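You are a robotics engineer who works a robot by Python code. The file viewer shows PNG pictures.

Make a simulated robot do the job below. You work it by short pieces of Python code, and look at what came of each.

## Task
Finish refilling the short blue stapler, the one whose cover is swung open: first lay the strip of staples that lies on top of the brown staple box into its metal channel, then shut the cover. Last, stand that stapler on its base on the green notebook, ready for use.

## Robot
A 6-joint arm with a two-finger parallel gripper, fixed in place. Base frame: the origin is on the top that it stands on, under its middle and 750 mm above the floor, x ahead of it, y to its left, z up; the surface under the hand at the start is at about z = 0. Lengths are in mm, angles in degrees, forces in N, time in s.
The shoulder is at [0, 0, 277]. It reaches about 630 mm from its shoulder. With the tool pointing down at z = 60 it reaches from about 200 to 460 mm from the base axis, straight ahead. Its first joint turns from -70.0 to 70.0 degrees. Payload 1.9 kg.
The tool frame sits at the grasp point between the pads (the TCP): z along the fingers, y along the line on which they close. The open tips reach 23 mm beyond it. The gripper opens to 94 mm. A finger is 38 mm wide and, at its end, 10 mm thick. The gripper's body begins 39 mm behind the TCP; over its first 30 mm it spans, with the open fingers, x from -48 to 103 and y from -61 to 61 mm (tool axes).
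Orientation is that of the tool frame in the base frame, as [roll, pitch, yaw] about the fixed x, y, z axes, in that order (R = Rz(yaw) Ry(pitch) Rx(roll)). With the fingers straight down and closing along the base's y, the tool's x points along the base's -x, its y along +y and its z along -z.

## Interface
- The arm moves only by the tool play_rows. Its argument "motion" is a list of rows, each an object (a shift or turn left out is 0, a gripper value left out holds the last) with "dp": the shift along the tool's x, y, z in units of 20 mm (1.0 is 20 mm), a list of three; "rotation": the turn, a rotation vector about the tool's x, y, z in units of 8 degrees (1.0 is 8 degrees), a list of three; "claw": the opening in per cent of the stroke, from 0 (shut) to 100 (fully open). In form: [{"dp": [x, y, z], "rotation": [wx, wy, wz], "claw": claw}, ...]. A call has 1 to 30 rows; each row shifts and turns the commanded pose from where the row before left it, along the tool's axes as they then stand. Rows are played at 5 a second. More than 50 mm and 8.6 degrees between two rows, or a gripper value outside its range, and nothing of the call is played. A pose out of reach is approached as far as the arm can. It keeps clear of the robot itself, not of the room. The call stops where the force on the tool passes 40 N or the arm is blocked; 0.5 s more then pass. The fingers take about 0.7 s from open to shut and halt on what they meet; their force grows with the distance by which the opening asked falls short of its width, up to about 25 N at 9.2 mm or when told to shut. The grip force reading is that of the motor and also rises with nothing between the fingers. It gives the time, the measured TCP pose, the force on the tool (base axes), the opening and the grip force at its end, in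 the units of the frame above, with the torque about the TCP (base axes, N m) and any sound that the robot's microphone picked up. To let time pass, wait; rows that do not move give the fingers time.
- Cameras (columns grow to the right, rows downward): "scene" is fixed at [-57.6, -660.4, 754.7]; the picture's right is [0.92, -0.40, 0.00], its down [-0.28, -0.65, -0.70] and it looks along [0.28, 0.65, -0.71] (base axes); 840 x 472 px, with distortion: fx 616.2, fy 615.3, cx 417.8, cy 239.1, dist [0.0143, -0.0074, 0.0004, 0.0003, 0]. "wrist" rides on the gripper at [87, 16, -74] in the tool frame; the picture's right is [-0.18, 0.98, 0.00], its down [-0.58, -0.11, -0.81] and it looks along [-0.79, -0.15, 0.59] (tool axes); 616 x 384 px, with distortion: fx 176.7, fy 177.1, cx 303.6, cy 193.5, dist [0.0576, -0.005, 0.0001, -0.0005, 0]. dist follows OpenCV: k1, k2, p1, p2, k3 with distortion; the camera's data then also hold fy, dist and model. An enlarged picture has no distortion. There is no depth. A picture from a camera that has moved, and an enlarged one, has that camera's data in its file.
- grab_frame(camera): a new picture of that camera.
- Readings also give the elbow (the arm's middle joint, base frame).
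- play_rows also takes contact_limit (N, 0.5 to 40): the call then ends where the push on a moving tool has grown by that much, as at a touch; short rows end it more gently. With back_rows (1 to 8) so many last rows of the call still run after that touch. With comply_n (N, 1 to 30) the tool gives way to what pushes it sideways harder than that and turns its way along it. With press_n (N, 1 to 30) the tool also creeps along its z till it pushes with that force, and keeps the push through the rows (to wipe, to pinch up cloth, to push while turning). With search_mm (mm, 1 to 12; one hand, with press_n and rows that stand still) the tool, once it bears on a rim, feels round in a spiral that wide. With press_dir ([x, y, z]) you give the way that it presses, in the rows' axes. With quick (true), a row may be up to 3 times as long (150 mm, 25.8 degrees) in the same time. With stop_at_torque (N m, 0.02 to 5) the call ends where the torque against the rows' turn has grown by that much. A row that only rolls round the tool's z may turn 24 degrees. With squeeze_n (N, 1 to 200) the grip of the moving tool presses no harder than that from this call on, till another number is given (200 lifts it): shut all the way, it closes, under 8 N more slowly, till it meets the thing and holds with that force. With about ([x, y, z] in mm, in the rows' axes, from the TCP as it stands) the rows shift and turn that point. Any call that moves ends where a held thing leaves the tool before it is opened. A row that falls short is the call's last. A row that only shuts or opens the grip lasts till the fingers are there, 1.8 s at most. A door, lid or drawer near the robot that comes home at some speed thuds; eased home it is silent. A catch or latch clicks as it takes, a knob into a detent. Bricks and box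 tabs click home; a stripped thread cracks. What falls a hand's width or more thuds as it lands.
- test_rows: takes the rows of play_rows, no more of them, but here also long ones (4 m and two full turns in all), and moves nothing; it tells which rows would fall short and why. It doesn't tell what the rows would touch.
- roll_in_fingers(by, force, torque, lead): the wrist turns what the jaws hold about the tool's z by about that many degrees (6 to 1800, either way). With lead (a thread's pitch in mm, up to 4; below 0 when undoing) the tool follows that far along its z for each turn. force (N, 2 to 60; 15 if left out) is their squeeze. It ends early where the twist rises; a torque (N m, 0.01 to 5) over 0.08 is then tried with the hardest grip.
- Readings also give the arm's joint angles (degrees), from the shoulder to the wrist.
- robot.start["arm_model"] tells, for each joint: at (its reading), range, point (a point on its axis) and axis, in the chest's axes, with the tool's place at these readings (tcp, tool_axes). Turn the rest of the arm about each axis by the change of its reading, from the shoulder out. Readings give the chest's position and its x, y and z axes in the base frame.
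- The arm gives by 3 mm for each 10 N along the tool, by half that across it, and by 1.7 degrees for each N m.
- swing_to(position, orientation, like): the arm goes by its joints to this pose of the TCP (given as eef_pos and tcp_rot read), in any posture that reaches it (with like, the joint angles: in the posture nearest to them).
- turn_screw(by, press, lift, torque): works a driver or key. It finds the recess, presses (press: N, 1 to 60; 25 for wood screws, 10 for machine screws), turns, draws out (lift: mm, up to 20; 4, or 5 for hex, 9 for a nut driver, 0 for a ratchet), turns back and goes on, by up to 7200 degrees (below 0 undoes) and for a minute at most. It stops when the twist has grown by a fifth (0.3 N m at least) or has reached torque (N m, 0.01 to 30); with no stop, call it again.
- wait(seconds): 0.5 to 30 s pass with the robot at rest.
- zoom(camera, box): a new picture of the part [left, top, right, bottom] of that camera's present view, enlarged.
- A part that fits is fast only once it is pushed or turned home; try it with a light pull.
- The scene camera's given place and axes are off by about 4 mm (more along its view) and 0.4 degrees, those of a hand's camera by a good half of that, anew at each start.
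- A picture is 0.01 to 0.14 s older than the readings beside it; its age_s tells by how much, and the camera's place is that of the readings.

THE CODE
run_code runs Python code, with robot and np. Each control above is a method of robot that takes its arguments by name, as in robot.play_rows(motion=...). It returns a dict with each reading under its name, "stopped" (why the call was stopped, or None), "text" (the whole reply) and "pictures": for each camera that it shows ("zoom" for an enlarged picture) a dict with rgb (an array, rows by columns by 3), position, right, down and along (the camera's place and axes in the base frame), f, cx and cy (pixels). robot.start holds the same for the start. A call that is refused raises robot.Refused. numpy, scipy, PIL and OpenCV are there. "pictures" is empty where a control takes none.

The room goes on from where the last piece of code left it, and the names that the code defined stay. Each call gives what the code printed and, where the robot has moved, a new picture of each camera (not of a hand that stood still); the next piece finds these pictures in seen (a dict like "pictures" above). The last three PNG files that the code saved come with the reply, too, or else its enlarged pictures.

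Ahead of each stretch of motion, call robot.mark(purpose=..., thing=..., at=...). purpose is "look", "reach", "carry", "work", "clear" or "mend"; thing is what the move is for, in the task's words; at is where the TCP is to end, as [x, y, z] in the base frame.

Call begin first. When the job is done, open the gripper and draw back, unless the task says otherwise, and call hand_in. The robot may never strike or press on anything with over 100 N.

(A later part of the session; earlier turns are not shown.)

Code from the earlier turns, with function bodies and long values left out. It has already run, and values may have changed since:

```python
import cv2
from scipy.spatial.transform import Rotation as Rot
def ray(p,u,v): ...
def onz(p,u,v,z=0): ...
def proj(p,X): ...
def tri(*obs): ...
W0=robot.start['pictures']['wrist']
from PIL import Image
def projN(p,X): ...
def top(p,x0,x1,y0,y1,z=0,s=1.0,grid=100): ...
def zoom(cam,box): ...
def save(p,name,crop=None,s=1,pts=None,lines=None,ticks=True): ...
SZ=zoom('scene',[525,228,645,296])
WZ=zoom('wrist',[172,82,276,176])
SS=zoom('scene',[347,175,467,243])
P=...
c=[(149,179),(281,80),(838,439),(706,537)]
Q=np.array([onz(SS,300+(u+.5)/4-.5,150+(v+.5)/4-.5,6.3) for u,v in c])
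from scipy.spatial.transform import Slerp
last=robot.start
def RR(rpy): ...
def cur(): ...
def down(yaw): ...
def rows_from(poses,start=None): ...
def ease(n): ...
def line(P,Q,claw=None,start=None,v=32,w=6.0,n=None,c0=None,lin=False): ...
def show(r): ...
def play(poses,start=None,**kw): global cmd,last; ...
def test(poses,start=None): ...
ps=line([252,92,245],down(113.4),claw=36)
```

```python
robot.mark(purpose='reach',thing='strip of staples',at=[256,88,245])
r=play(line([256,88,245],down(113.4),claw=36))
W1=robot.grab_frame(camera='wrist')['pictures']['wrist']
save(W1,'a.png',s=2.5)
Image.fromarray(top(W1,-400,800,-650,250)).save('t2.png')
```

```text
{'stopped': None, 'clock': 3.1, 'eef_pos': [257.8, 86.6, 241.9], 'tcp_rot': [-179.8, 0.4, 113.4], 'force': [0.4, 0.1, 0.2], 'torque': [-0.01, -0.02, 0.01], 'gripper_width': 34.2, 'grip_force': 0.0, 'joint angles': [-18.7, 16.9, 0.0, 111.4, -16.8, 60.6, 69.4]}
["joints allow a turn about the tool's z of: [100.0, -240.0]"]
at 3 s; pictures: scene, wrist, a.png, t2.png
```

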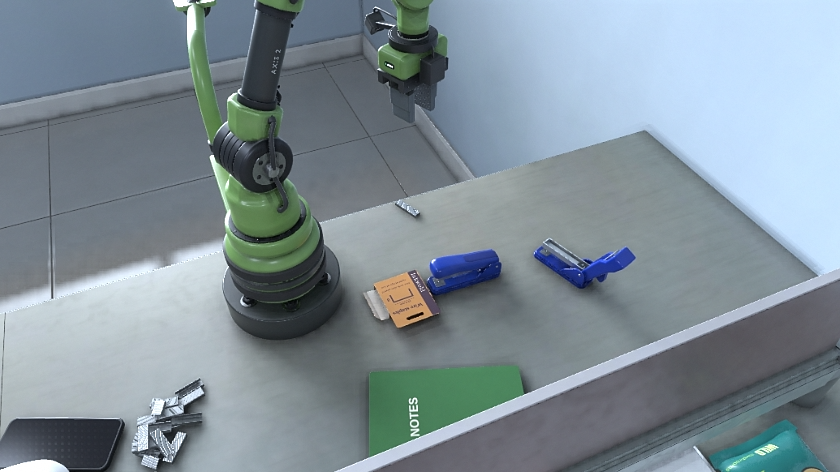

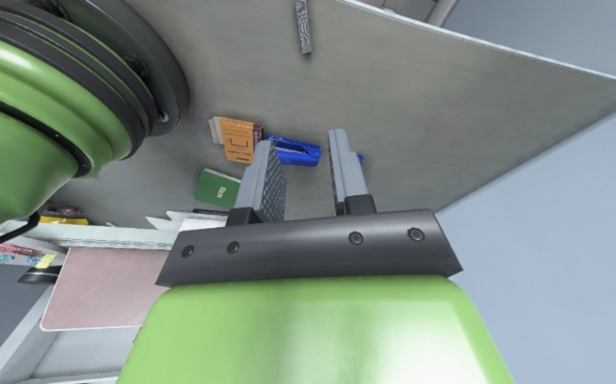

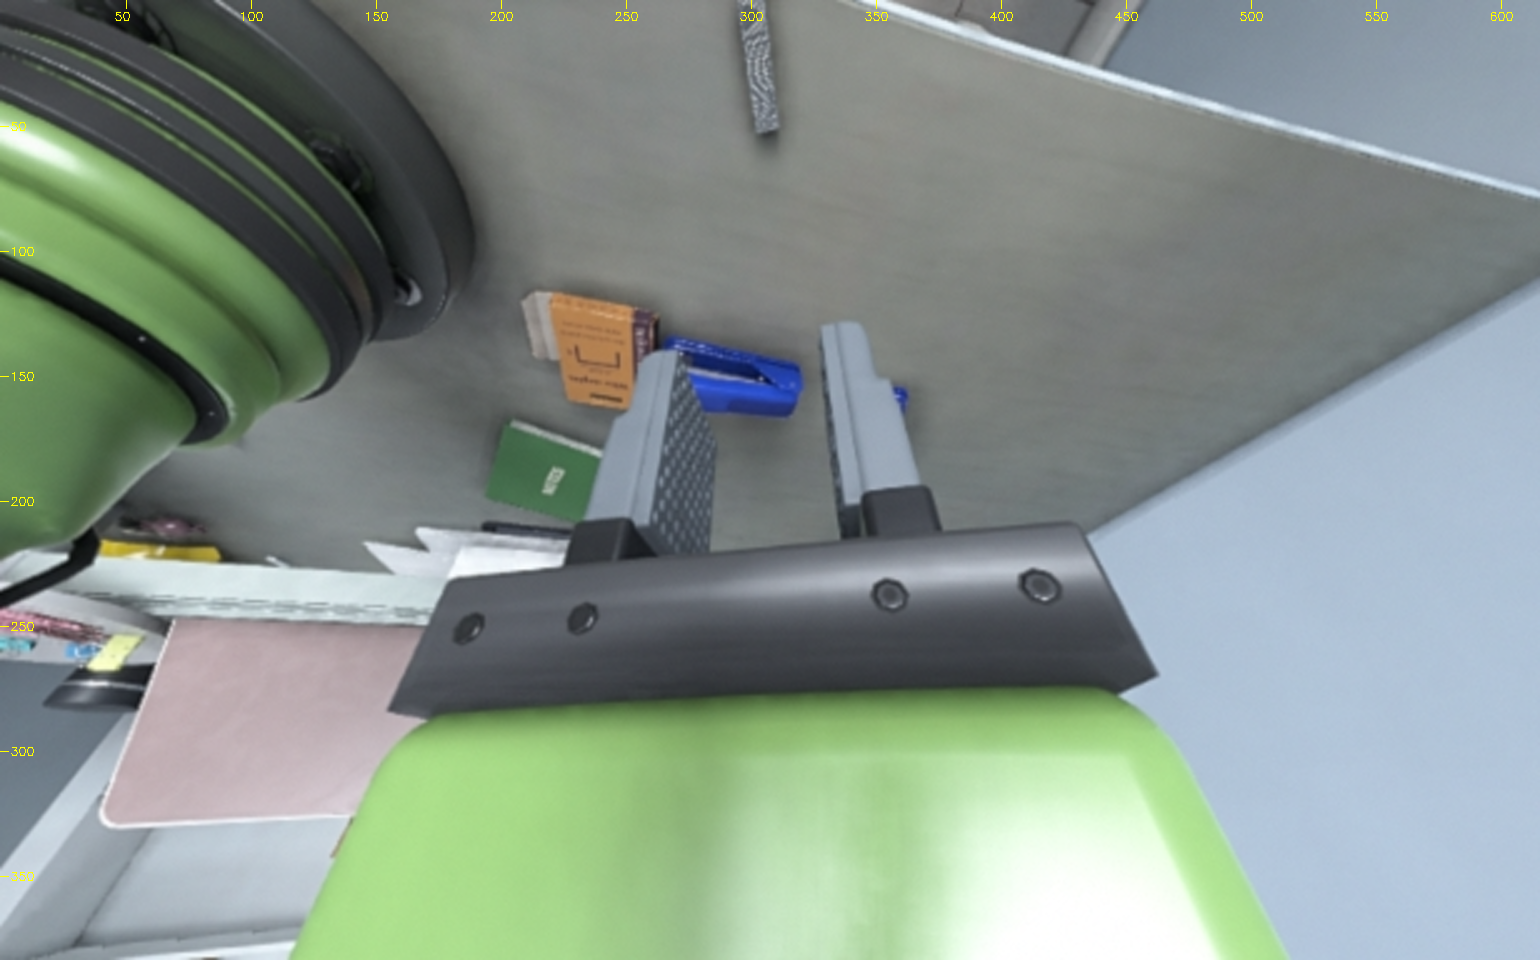

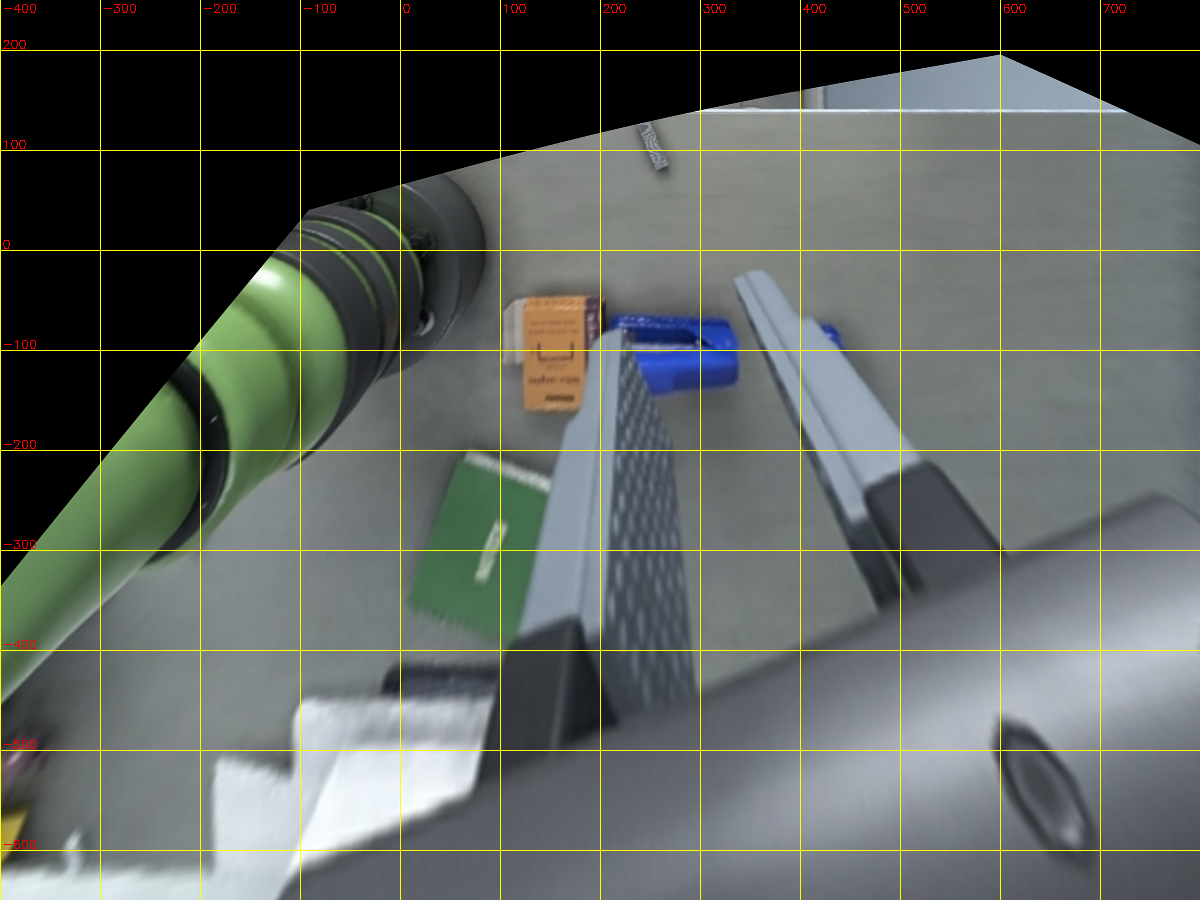

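```python
r=robot.grab_frame(camera='wrist');print(r['text'])
W1a=zoom('wrist',[252,0,355,64]);W1b=zoom('wrist',[190,105,300,220]);S1=zoom('scene',[350,65,470,133])
save(W1a,'a.png',s=2);save(W1b,'b.png',s=2);save(S1,'c.png',s=2)
print({k:v for k,v in W1a.items() if k!='rgb'})
```

```text
taken
{'position': array([237.5, 172.3, 315.7]), 'right': array([ 1. ,  0.2, -0. ]), 'down': array([ 0.1, -0.6,  0.8]), 'along': array([ 0.2, -0.8, -0.6]), 'f': 1089.5, 'cx': 308.1, 'cy': 1131.1, 'age_s': 0.023}
at 3 s; pictures: a.png, b.png, c.png
```

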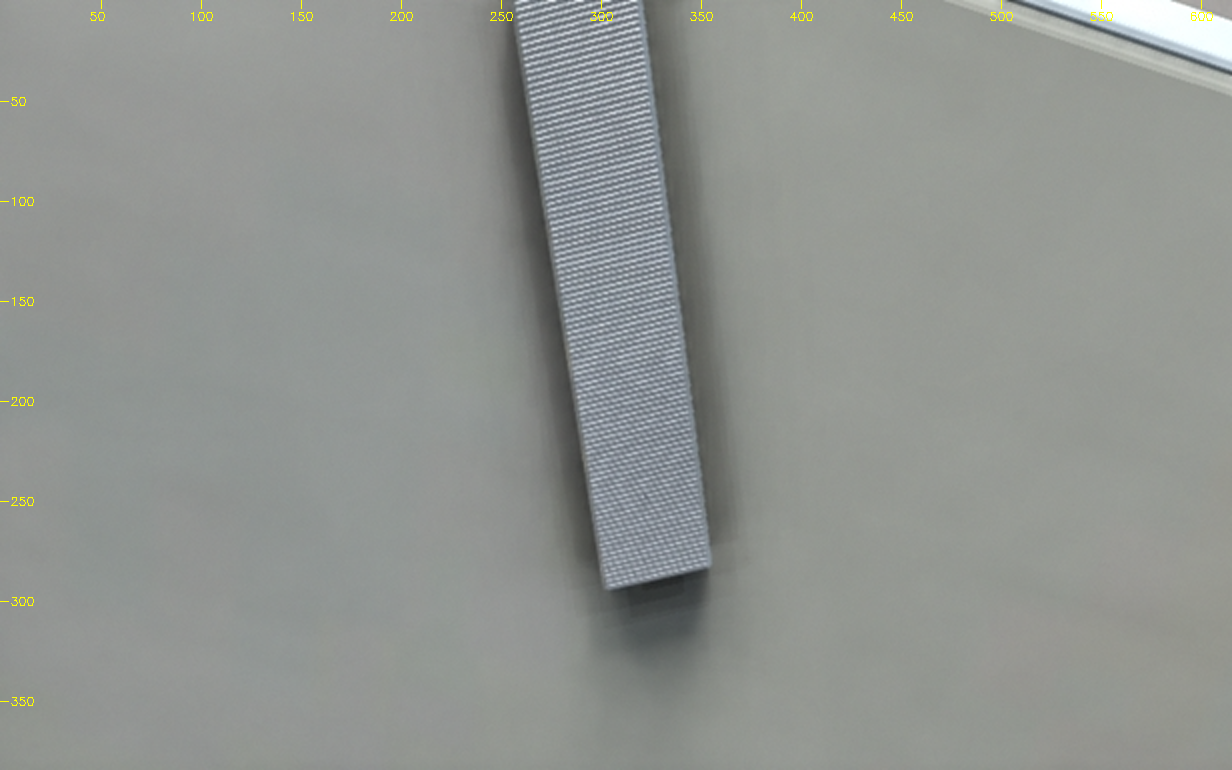

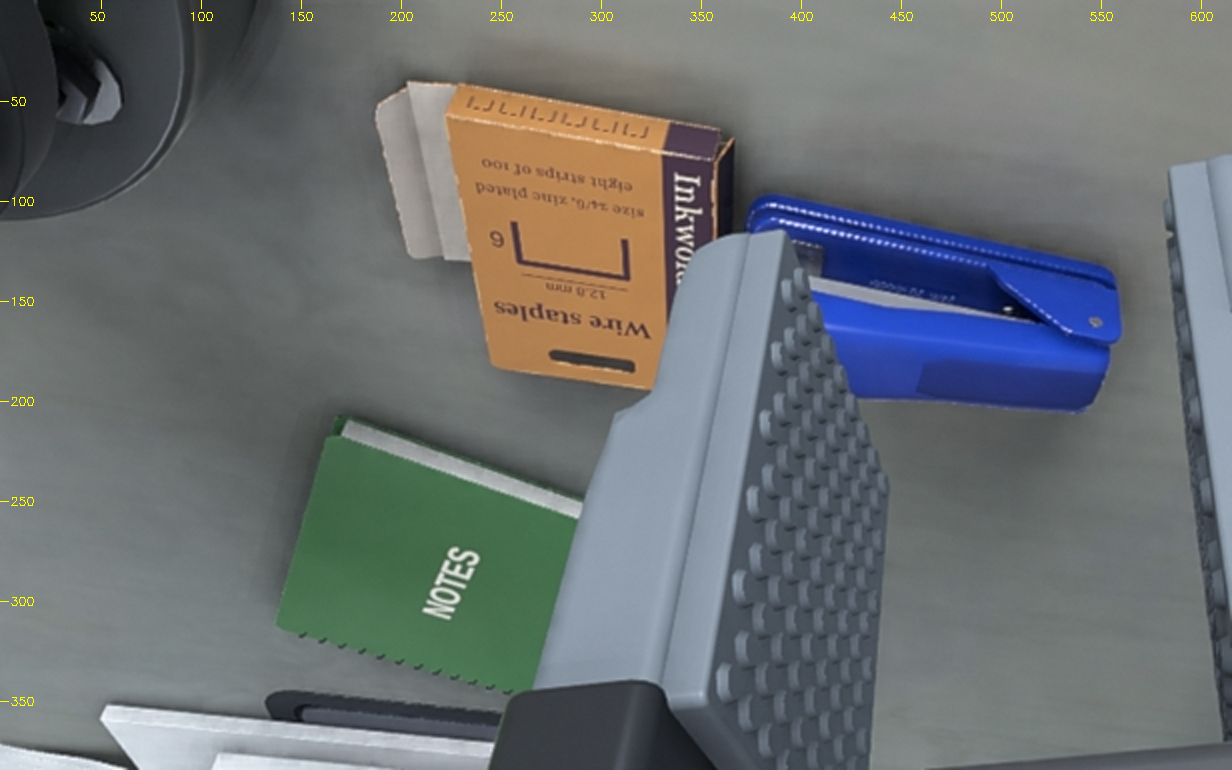

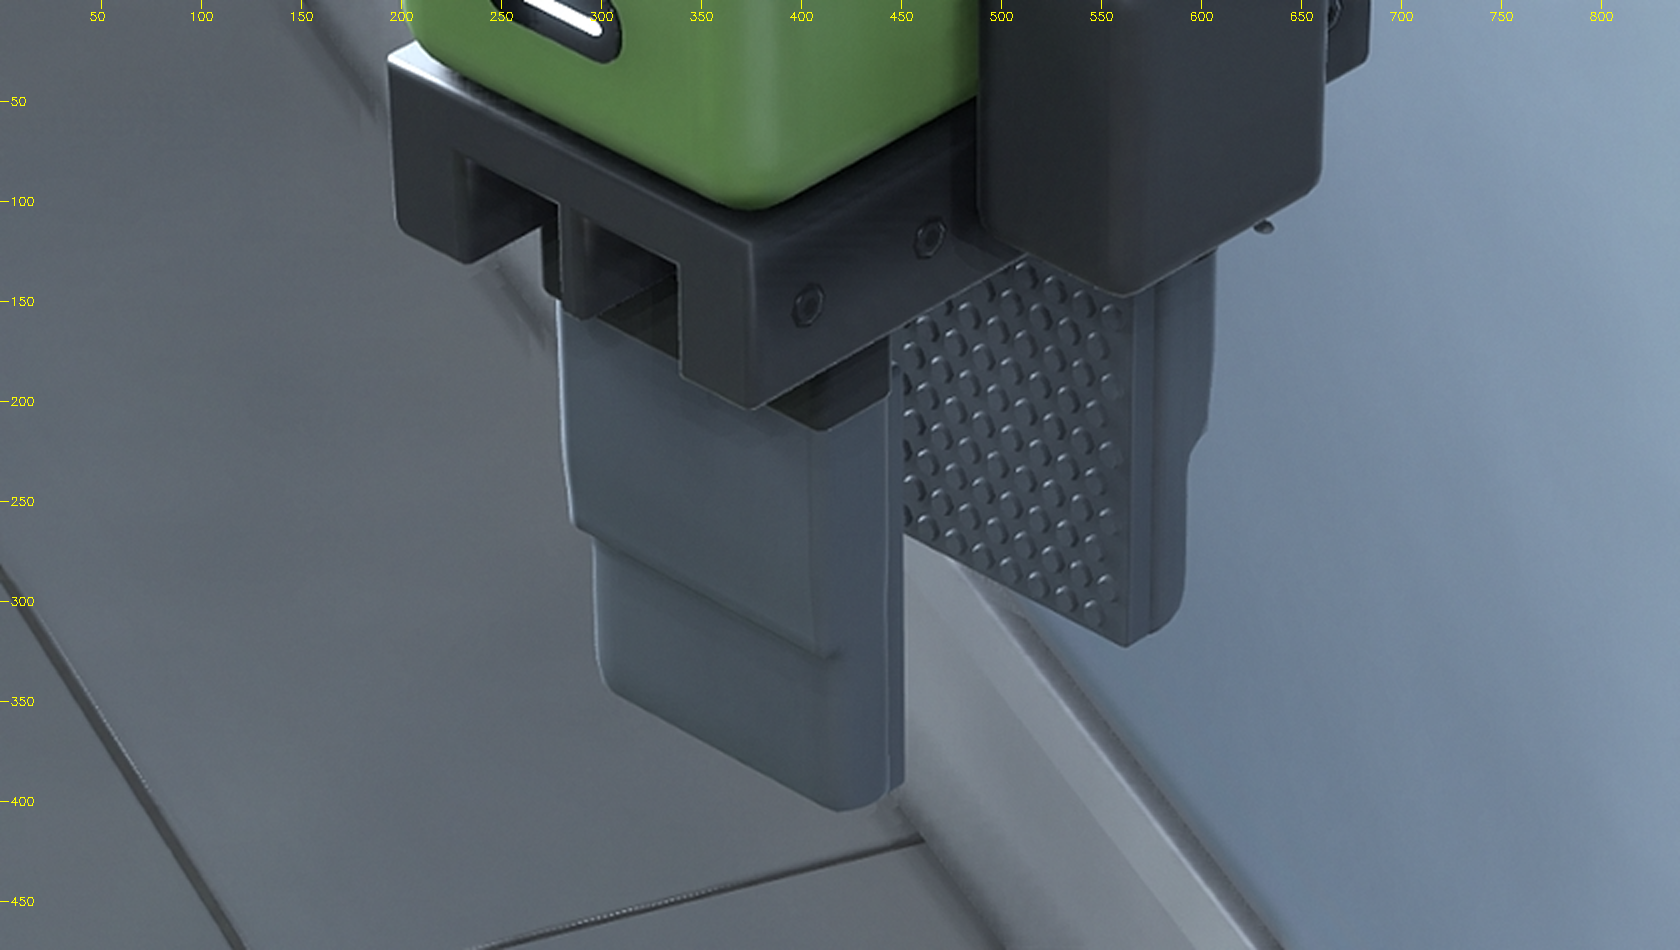

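```python
np.set_printoptions(precision=2,suppress=True)
h=lambda u,v,s=2,x0=0,y0=0:(x0+(u+.5)/s-.5,y0+(v+.5)/s-.5)
print(onz(W1a,*h(606,590),6.3),onz(W1a,*h(712,567),6.3),onz(W1a,*h(515,0),6.3),onz(W1a,*h(645,0),6.3))
print(tri((W1a,*h(606,590)),(SS,*h(706,537,4,300,150))),tri((W1a,*h(712,567)),(SS,*h(838,439,4,300,150))))
pose1=cur()
F1=zoom('wrist',[250,118,353,182])
p,R=pose1
pts=[p+R.apply([sx*19,sy*34.2/2,23]) for sx in(-1,1) for sy in (-1,1)]
save(F1,'a.png',s=2,pts=[proj(F1,q) for q in pts]);save(S1,'c.png',s=2,pts=[proj(S1,q) for q in pts])
print(R.inv().apply(np.array(F1['position'])-p), R.inv().apply(F1['right']), R.inv().apply(F1['along']))
```

```text
[256.34  82.06   6.3 ] [267.93  86.94   6.3 ] [237.05 127.51   6.3 ] [249.66 130.34   6.3 ]
(array([256.28,  80.11,  -0.92]), [0.53, 0.53]) (array([267.93,  85.19,  -0.86]), [0.73, 0.73])
[ 86.2   15.15 -74.46] [-0.19  0.98 -0.  ] [-0.79 -0.15  0.59]
at 3 s; pictures: a.png, c.png
```

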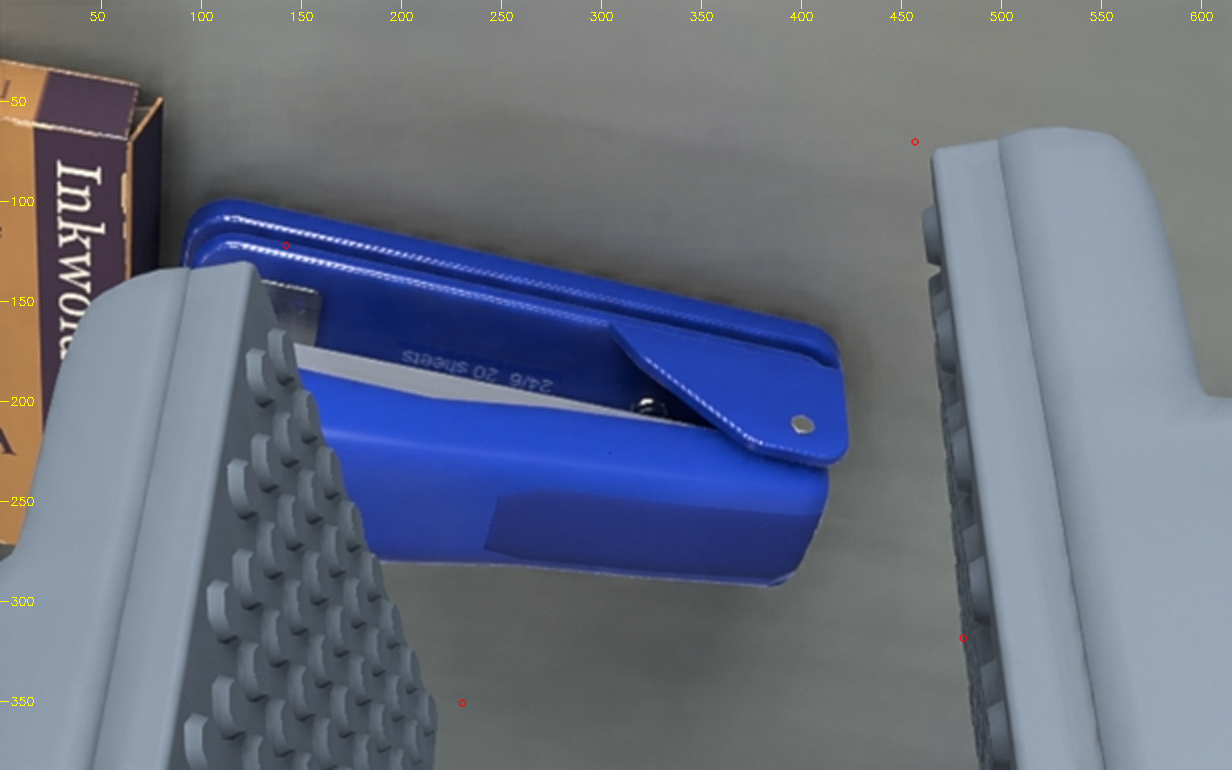

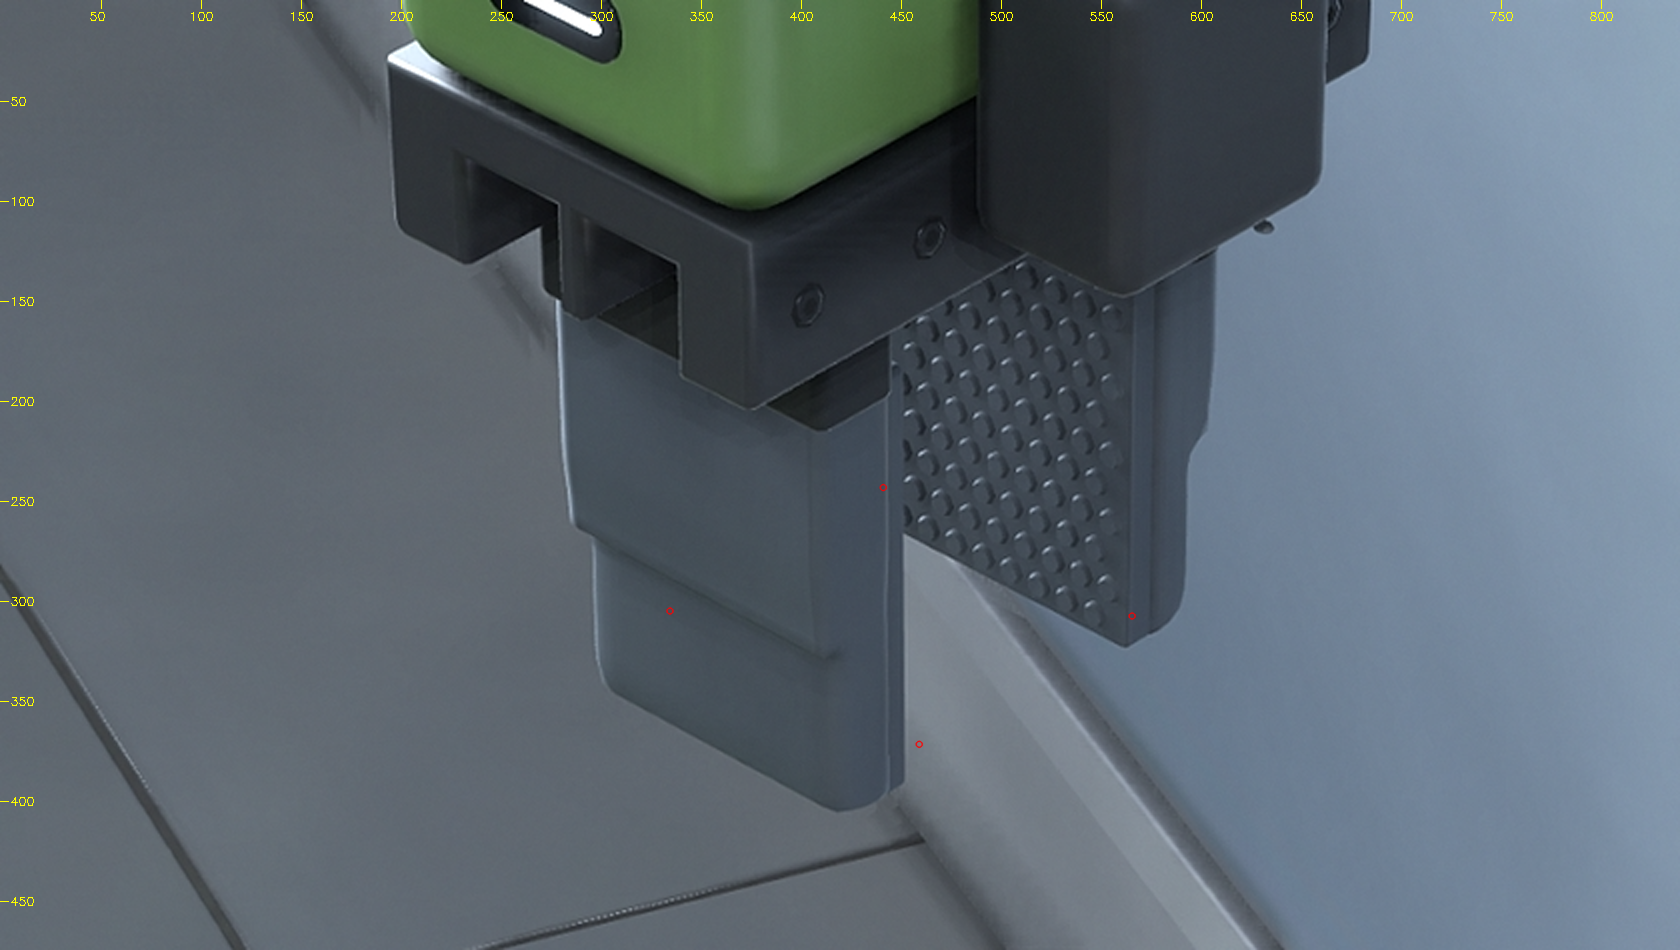

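```python
p0,R0=np.array(robot.start['eef_pos']),RR(robot.start['tcp_rot'])
print(R0.inv().apply(np.array(W0['position'])-p0), R0.inv().apply(W0['right'])*100, R0.inv().apply(W0['along'])*100)
print(R.inv().apply(F1['right'])*100, R.inv().apply(F1['along'])*100)
S1n=zoom('scene',[340,240,480,335]); S1m=zoom('scene',[420,230,540,298])
robot.mark(purpose='reach',thing='strip of staples',at=[251.5,105,55])
r=play(line([251.5,105,55],down(113.4),v=30)+[([251.5,105,55],down(113.4))])
pose2=cur()
```

```text
[ 87.27  16.45 -72.2 ] [-18.6   98.26   0.17] [-79.2  -15.1   59.18]
[-18.61  98.26  -0.16] [-79.17 -14.9   59.25]
{'stopped': None, 'clock': 5.0, 'eef_pos': [252.5, 106.4, 57.5], 'tcp_rot': [179.7, -0.2, 113.4], 'force': [0.1, -0.8, -0.1], 'torque': [0.0, 0.02, 0.03], 'gripper_width': 34.2, 'grip_force': 0.1, 'joint angles': [-22.9, 51.0, 0.0, 119.7, -1.3, 10.4, 85.6]}
["joints allow a turn about the tool's z of: [90.0, -260.0]"]
at 5 s; pictures: scene, wrist, 025_zoom.png, 026_zoom.png
```

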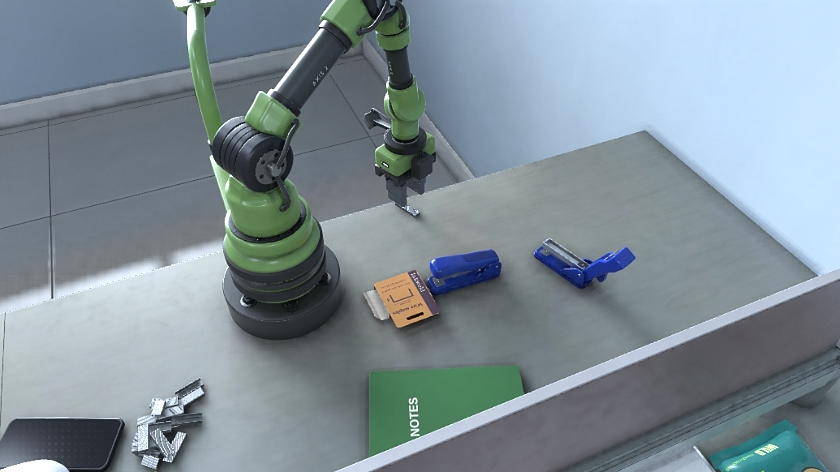

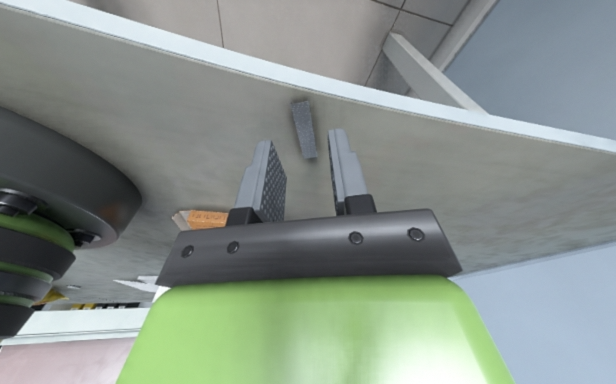

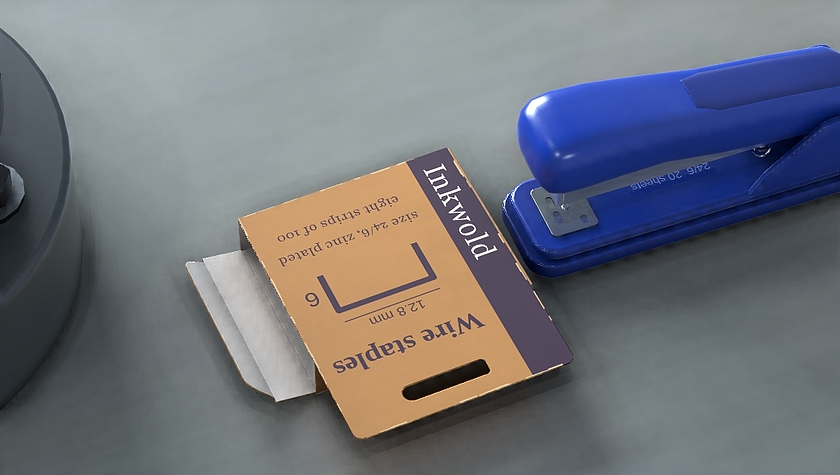

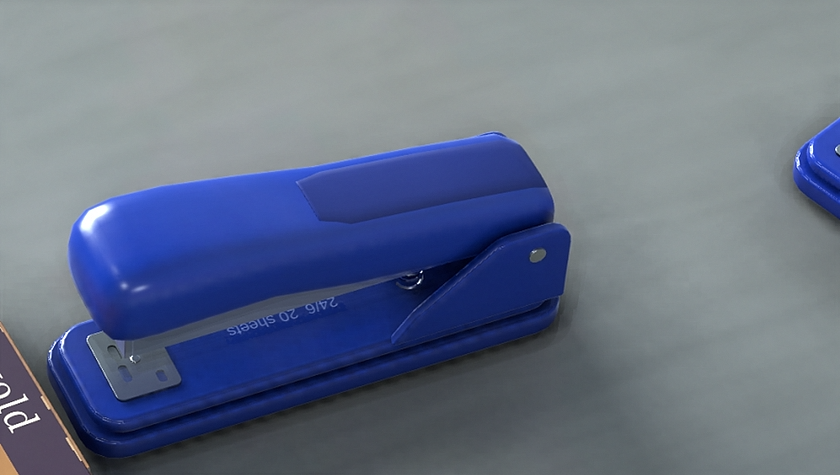

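```python
F2=zoom('wrist',[240,88,368,168]); S2=zoom('scene',[347,160,467,228])
def camR(p): 
    M=np.stack([p['right'],p['down'],p['along']],1);return Rot.from_matrix(M)
for P_,(p,R) in [(W0,(p0,R0)),(F1,pose1),(F2,pose2)]:
    print(R.inv().apply(np.array(P_['position'])-p), np.degrees((R.inv()*camR(P_)).as_rotvec()))
p,R=pose2
pts=[p+R.apply([sx*19,sy*(34.2/2+0.8),23]) for sx in(-1,1) for sy in (-1,1)]
save(F2,'a.png',s=2.5,pts=[proj(F2,q) for q in pts]);save(S2,'c.png',crop=(250,50,620,420),s=3,pts=[proj(S2,q) for q in pts])
print(last['text'])
```

```text
[ 87.27  16.45 -72.2 ] [-38.7  -46.87  92.38]
[ 86.2   15.15 -74.46] [-38.82 -46.71  92.49]
[ 87.47  15.89 -72.81] [-38.87 -46.86  92.31]
clock: 5.0
eef_pos: [252.5, 106.4, 57.5]
tcp_rot: [179.7, -0.2, 113.4]
force: [0.1, -0.8, -0.1]
torque: [0.0, 0.02, 0.03]
gripper_width: 34.2
grip_force: 0.1
joint angles: [-22.9, 51.0, 0.0, 119.7, -1.3, 10.4, 85.6]
elbow: [199.7, 81.5, 416.9]
joints allow a turn about the tool's z of: [90.0, -260.0]
chest position: [0.6, 0.0, 277.0]
chest axes: [[1.0, 0.0, 0.0], [0.0, 1.0, 0.0], [0.0, 0.0, 1.0]]
at 5 s; pictures: a.png, c.png
```

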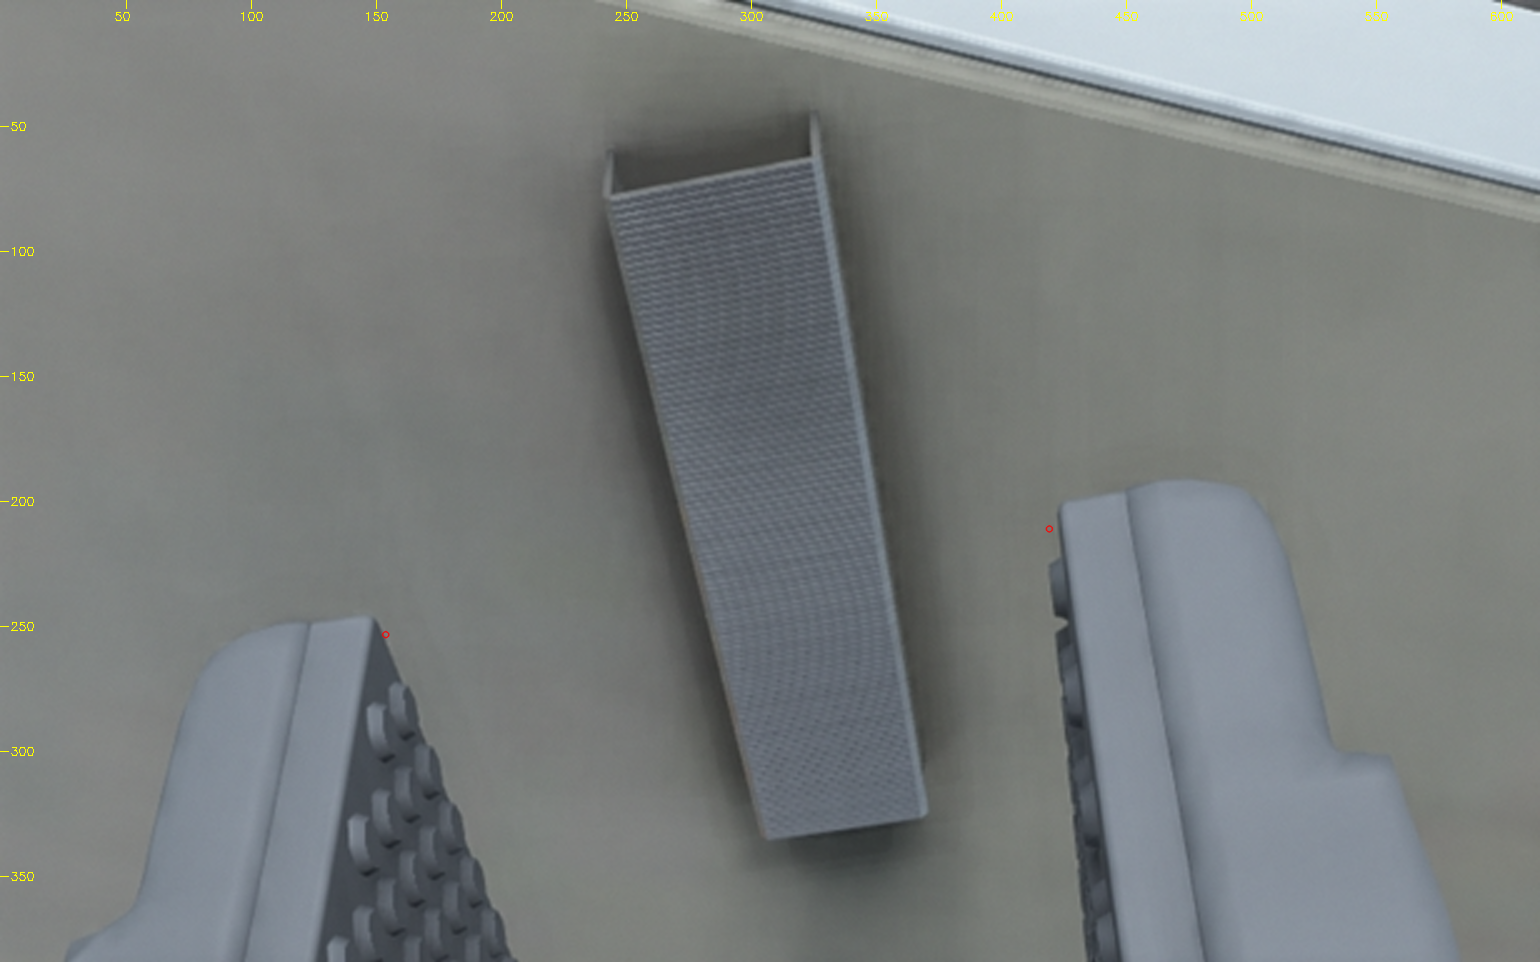

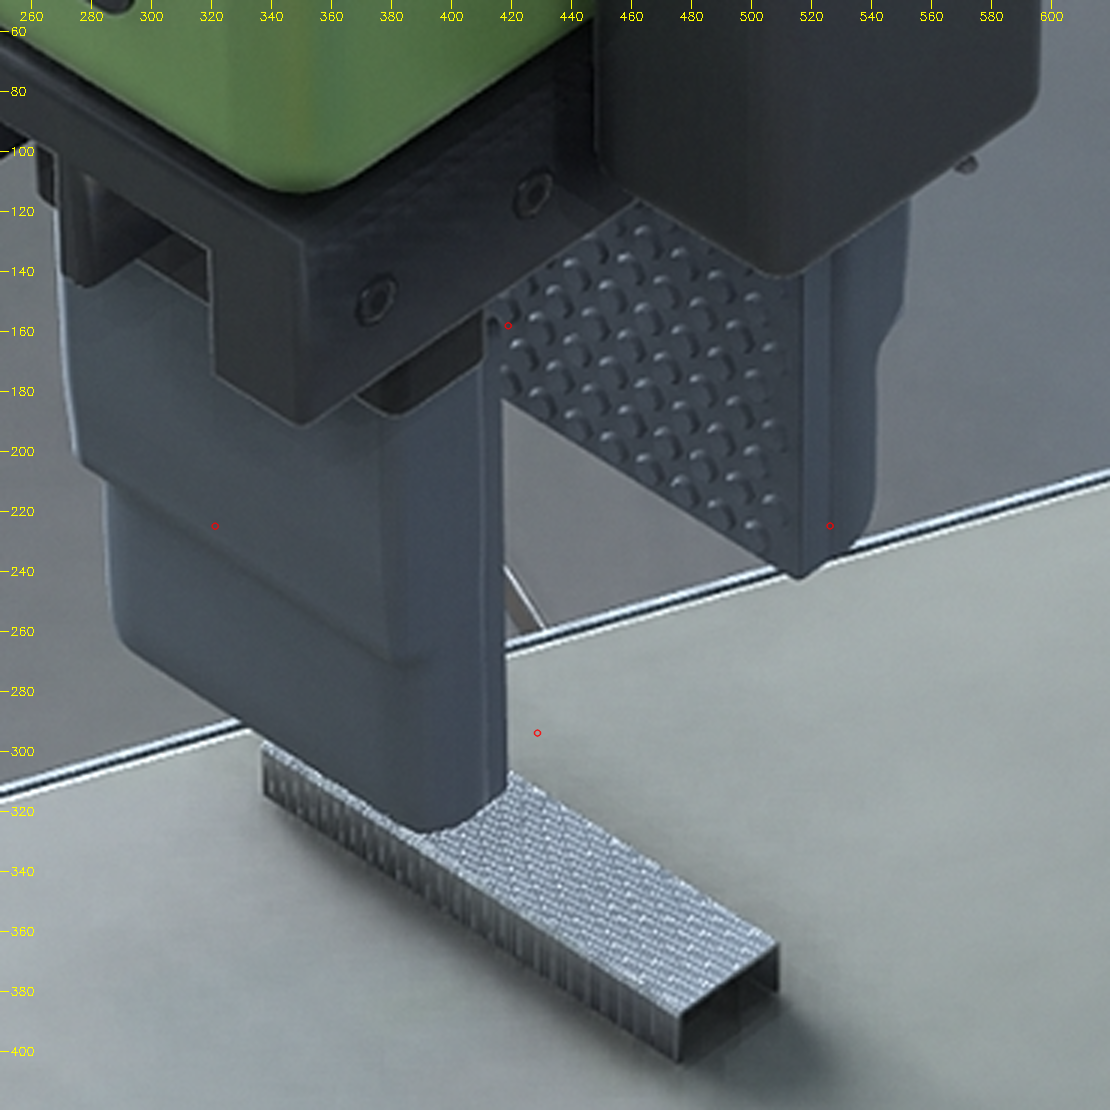

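```python
from scipy.optimize import least_squares
Mp=np.array([87,16,-73.2]); MR=Rot.from_rotvec(np.radians([-38.8,-46.81,92.39]))
def tcp_of(P_):
    R=camR(P_)*MR.inv(); return np.array(P_['position'])-R.apply(Mp),R
views={0:(W0,(p0,R0)),1:(F1,pose1),2:(F2,pose2)}
obs=[]  # (cam kind, view idx, picture, point name, u, v, sigma)
for k,(a,b) in P.items():
    if k in('covTopA','cheektipA'): continue
    obs+= [('s',None,SZ,k,*h(*a),1.5),('w',0,WZ,k,*h(*b),1.5)]
for i,uv in enumerate(c): obs.append(('s',None,SS,f'st{i}',*h(*uv,4,300,150),0.7))
for i,uv in zip((0,2,3),[(151,243),(839,504),(707,601)]): obs.append(('s',None,SS,f'sb{i}',*h(*uv,4,300,150),0.7))
obs+=[('w',1,W1a,'st3',*h(606,590),.8),('w',1,W1a,'st2',*h(712,567),.8)]
for n,uv in dict(st0=(604,197),st1=(819,155),st2=(928,815),st3=(765,840),sb0=(608,149),sb1=(819,110)).items(): obs.append(('w',2,F2,n,*h(*uv,2.5),.8))
for n,a,b in [('bx0',(238,217),(446,114)),('bx1',(447,148),(714,162)),('bx2',(406,161),(663,152)),('bx3',(333,310),(517,262)),('bx4',(434,277),(628,277))]:
    obs+=[('s',None,S1n,n,*a,1.5),('w',1,W1b,n,*h(*b),1.5)]
# finger corners: ('F',sx,sy,width)
obs+=[('w',2,F2,('F',1,-1,34.2),*h(374,616,2.5),1),('w',2,F2,('F',1,1,34.2),*h(1060,502,2.5),1),
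      ('s',1,S1,('F',-1,1,34.2),*h(1127,647),1),('s',1,S1,('F',-1,-1,34.2),*h(905,783),1),
      ('s',2,S2,('F',-1,1,34.2),*h(799,579,3,250,50),1),('s',2,S2,('F',-1,-1,34.2),*h(507,792,3,250,50),1)]
def corr(P_,kind,x,T=None):
    q=dict(P_)
    if kind=='s':
        Rc=Rot.from_rotvec(np.radians(x[3:6]))*camR(P_);q['position']=np.array(P_['position'])+x[:3]
    else:
        p,R=T; Rc=R*Rot.from_rotvec(np.radians(x[9:12]))*MR; q['position']=p+R.apply(Mp+x[6:9])
    M=Rc.as_matrix();q['right'],q['down'],q['along']=M[:,0],M[:,1],M[:,2];return q
def bundle(sp=0.15,sr=0.03,verbose=True,extra=None):
    names=sorted({o[3] for o in obs if isinstance(o[3],str)});vi=sorted(views)
    X0=[]
    for n in names:
        oo=[(o[2],o[4],o[5]) for o in obs if o[3]==n]
        X0.append(tri(*oo)[0] if len(oo)>1 else onz(*oo[0],0))
    base={v:tcp_of(views[v][0]) for v in vi}
    def unpack(x):
        T={v:(base[v][0]+base[v][1].apply(x[15:18])+x[21+6*i:24+6*i],Rot.from_rotvec(np.radians(x[24+6*i:27+6*i]))*base[v][1]*Rot.from_rotvec(np.radians(x[18:21]))) for i,v in enumerate(vi)}
        return T,dict(zip(names,x[21+6*len(vi):].reshape(-1,3)))
    def res(x,det=False):
        T,X=unpack(x);r=[]
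        for kind,v,P_,n,u,w,sg in obs:
            Q=X[n] if isinstance(n,str) else T[v][0]+T[v][1].apply([n[1]*(19+x[12]),n[2]*(n[3]/2+0.8+x[13]),23+x[14]])
            e=proj(corr(P_,kind,x,T.get(v)),Q)-(u,w);r+=list(e/sg)
            if det and np.abs(e).max()>1.5: print(kind,v,n,e)
        r+=list(x[:3]/4)+list(x[3:6]/0.4)+list(x[6:9]/2)+list(x[9:12]/0.25)+list(x[12:15]/[.5,.4,.5])+list(x[15:18]/2)+list(x[18:21]/.3)
        for i,v in enumerate(vi):
            r+=list(x[21+6*i:24+6*i]/sp)+list(x[24+6*i:27+6*i]/sr)
            r+=list((T[v][0]-views[v][1][0])/0.9)+list(np.degrees((T[v][1]*views[v][1][1].inv()).as_rotvec())/0.15)
        for i in range(4):
            r.append(X[f'sb{i}'][2]/0.3); r+=list((X[f'sb{i}']-X[f'st{i}'])[:2]/0.15); r.append((X[f'st{i}'][2]-X[f'st{(i+1)%4}'][2])/0.1)
        if extra: r+=extra(X)
        return np.array(r)
    s=least_squares(res,np.r_[np.zeros(21+6*len(vi)),np.ravel(X0)],loss='soft_l1',f_scale=2)
    T,X=unpack(s.x)
    if verbose:
        print('cost',s.cost,'scene',s.x[:6],'wrist',s.x[6:12],'fing',s.x[12:15],'off',s.x[15:21]);res(s.x,True)
        for i,v in enumerate(vi): print(v,T[v][0],T[v][1].as_euler('xyz',degrees=True),'read',views[v][1][0],'d',s.x[21+6*i:27+6*i])
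    return s.x,T,X
x,T,X=bundle(1.0,0.15)
x,T,X=bundle()
for k in X: print(k,X[k])
Q=np.array([X[f'st{i}'] for i in range(4)]);print(Q.mean(0),[round(np.linalg.norm(Q[i]-Q[(i+1)%4]),1) for i in range(4)], np.degrees(np.arctan2(*(Q[2]+Q[3]-Q[0]-Q[1])[1::-1])))
```

```text
cost 9.406717961289715 scene [-1.12  1.4   0.41  0.2  -0.09 -0.22] wrist [-2.65 -0.49  1.94  0.02 -0.01  0.1 ] fing [-0.29  0.08 -0.26] off [-0.06  0.12 -0.19 -0.   -0.   -0.02]
w 0 pushA [0.12 1.73]
0 [360.56   6.61 251.65] [ 179.85    0.1  -180.  ] read [360.6   6.4 251.9] d [ 0.23 -0.19  0.59  0.04 -0.03  0.02]
1 [258.27  86.02 242.59] [-179.86    0.37  113.41] read [257.8  86.6 241.9] d [ 0.76  0.39 -0.66 -0.04  0.04  0.03]
2 [251.82 106.6   57.54] [179.7   -0.17 113.42] read [252.5 106.4  57.5] d [-0.63 -0.1   0.11  0.05  0.01 -0.05]
cost 16.907757873206435 scene [-4.92  3.93  0.34  0.09 -0.24 -0.38] wrist [-2.6  -0.85  1.8  -0.2  -0.01  0.1 ] fing [-0.32  0.08 -0.24] off [-0.52 -0.53 -0.23 -0.02 -0.   -0.01]
w 0 pushA [0.14 2.16]
0 [360.85   6.16 251.16] [179.87   0.08 179.99] read [360.6   6.4 251.9] d [ 0.06  0.    0.06 -0.   -0.01  0.01]
1 [257.24  85.   243.2 ] [-179.94    0.34  113.37] read [257.8  86.6 241.9] d [ 0.15  0.05 -0.1   0.01 -0.   -0.  ]
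2 [251.86 106.01  57.5 ] [179.7   -0.12 113.46] read [252.5 106.4  57.5] d [-0.18 -0.01  0.03  0.    0.01 -0.01]
anvF [410.94 -88.1   10.37]
anvR [ 415.91 -103.09   10.08]
bx0 [130.61 -48.14  15.69]
bx1 [202.73 -47.63  15.75]
bx2 [188.49 -47.47  15.67]
bx3 [144.   -95.53  16.35]
bx4 [177.68 -95.14  15.49]
frontBotA [413.13 -89.44  22.38]
frontTopA [413.06 -89.8   32.66]
frontTopB [428.29 -84.19  32.26]
nub [ 444.22 -157.32   32.48]
pin [ 430.66 -170.12   26.9 ]
pushA [ 437.59 -151.44   29.97]
pushB [ 447.57 -147.94   29.84]
sb0 [237.65 125.53  -0.17]
sb1 [249.3  130.62   0.12]
sb2 [268.92  84.35  -0.  ]
sb3 [257.44  79.37   0.  ]
st0 [237.63 125.55   5.6 ]
st1 [249.23 130.66   5.63]
st2 [268.94  84.34   5.64]
st3 [257.44  79.37   5.63]
[253.31 104.98   5.62] [np.float64(12.7), np.float64(50.3), np.float64(12.5), np.float64(50.2)] -66.86667591955496
at 5 s; pictures: none, as the robot has not moved
```

```python
robot.mark(purpose='reach',thing='strip of staples',at=[253.3,105,26])
st=(T[2][0],T[2][1])
ps=line([253.3,105,26],down(113.1),claw=24,start=st,n=4)
r=play(ps+[ps[-1]],start=st)
pose3=cur()
F3=zoom('wrist',[255,112,358,190]); S3=zoom('scene',[347,160,467,228])
save(F3,'a.png',s=2.5);save(S3,'c.png',crop=(250,130,620,460),s=3)
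print(tcp_of(F3)[0],tcp_of(F3)[1].as_euler('xyz',degrees=True))
```

```text
{'stopped': None, 'clock': 6.6, 'eef_pos': [251.7, 105.4, 25.9], 'tcp_rot': [-179.6, -0.2, 112.9], 'force': [-0.1, -0.1, -0.3], 'torque': [-0.04, -0.03, -0.04], 'gripper_width': 22.7, 'grip_force': 0.0, 'joint angles': [-22.6, 58.2, 0.0, 116.7, 0.5, 6.4, 86.0]}
["joints allow a turn about the tool's z of: [90.0, -260.0]"]
[251.   105.77  25.6 ] [-179.56   -0.28  112.99]
at 7 s; pictures: scene, wrist, a.png, c.png
```

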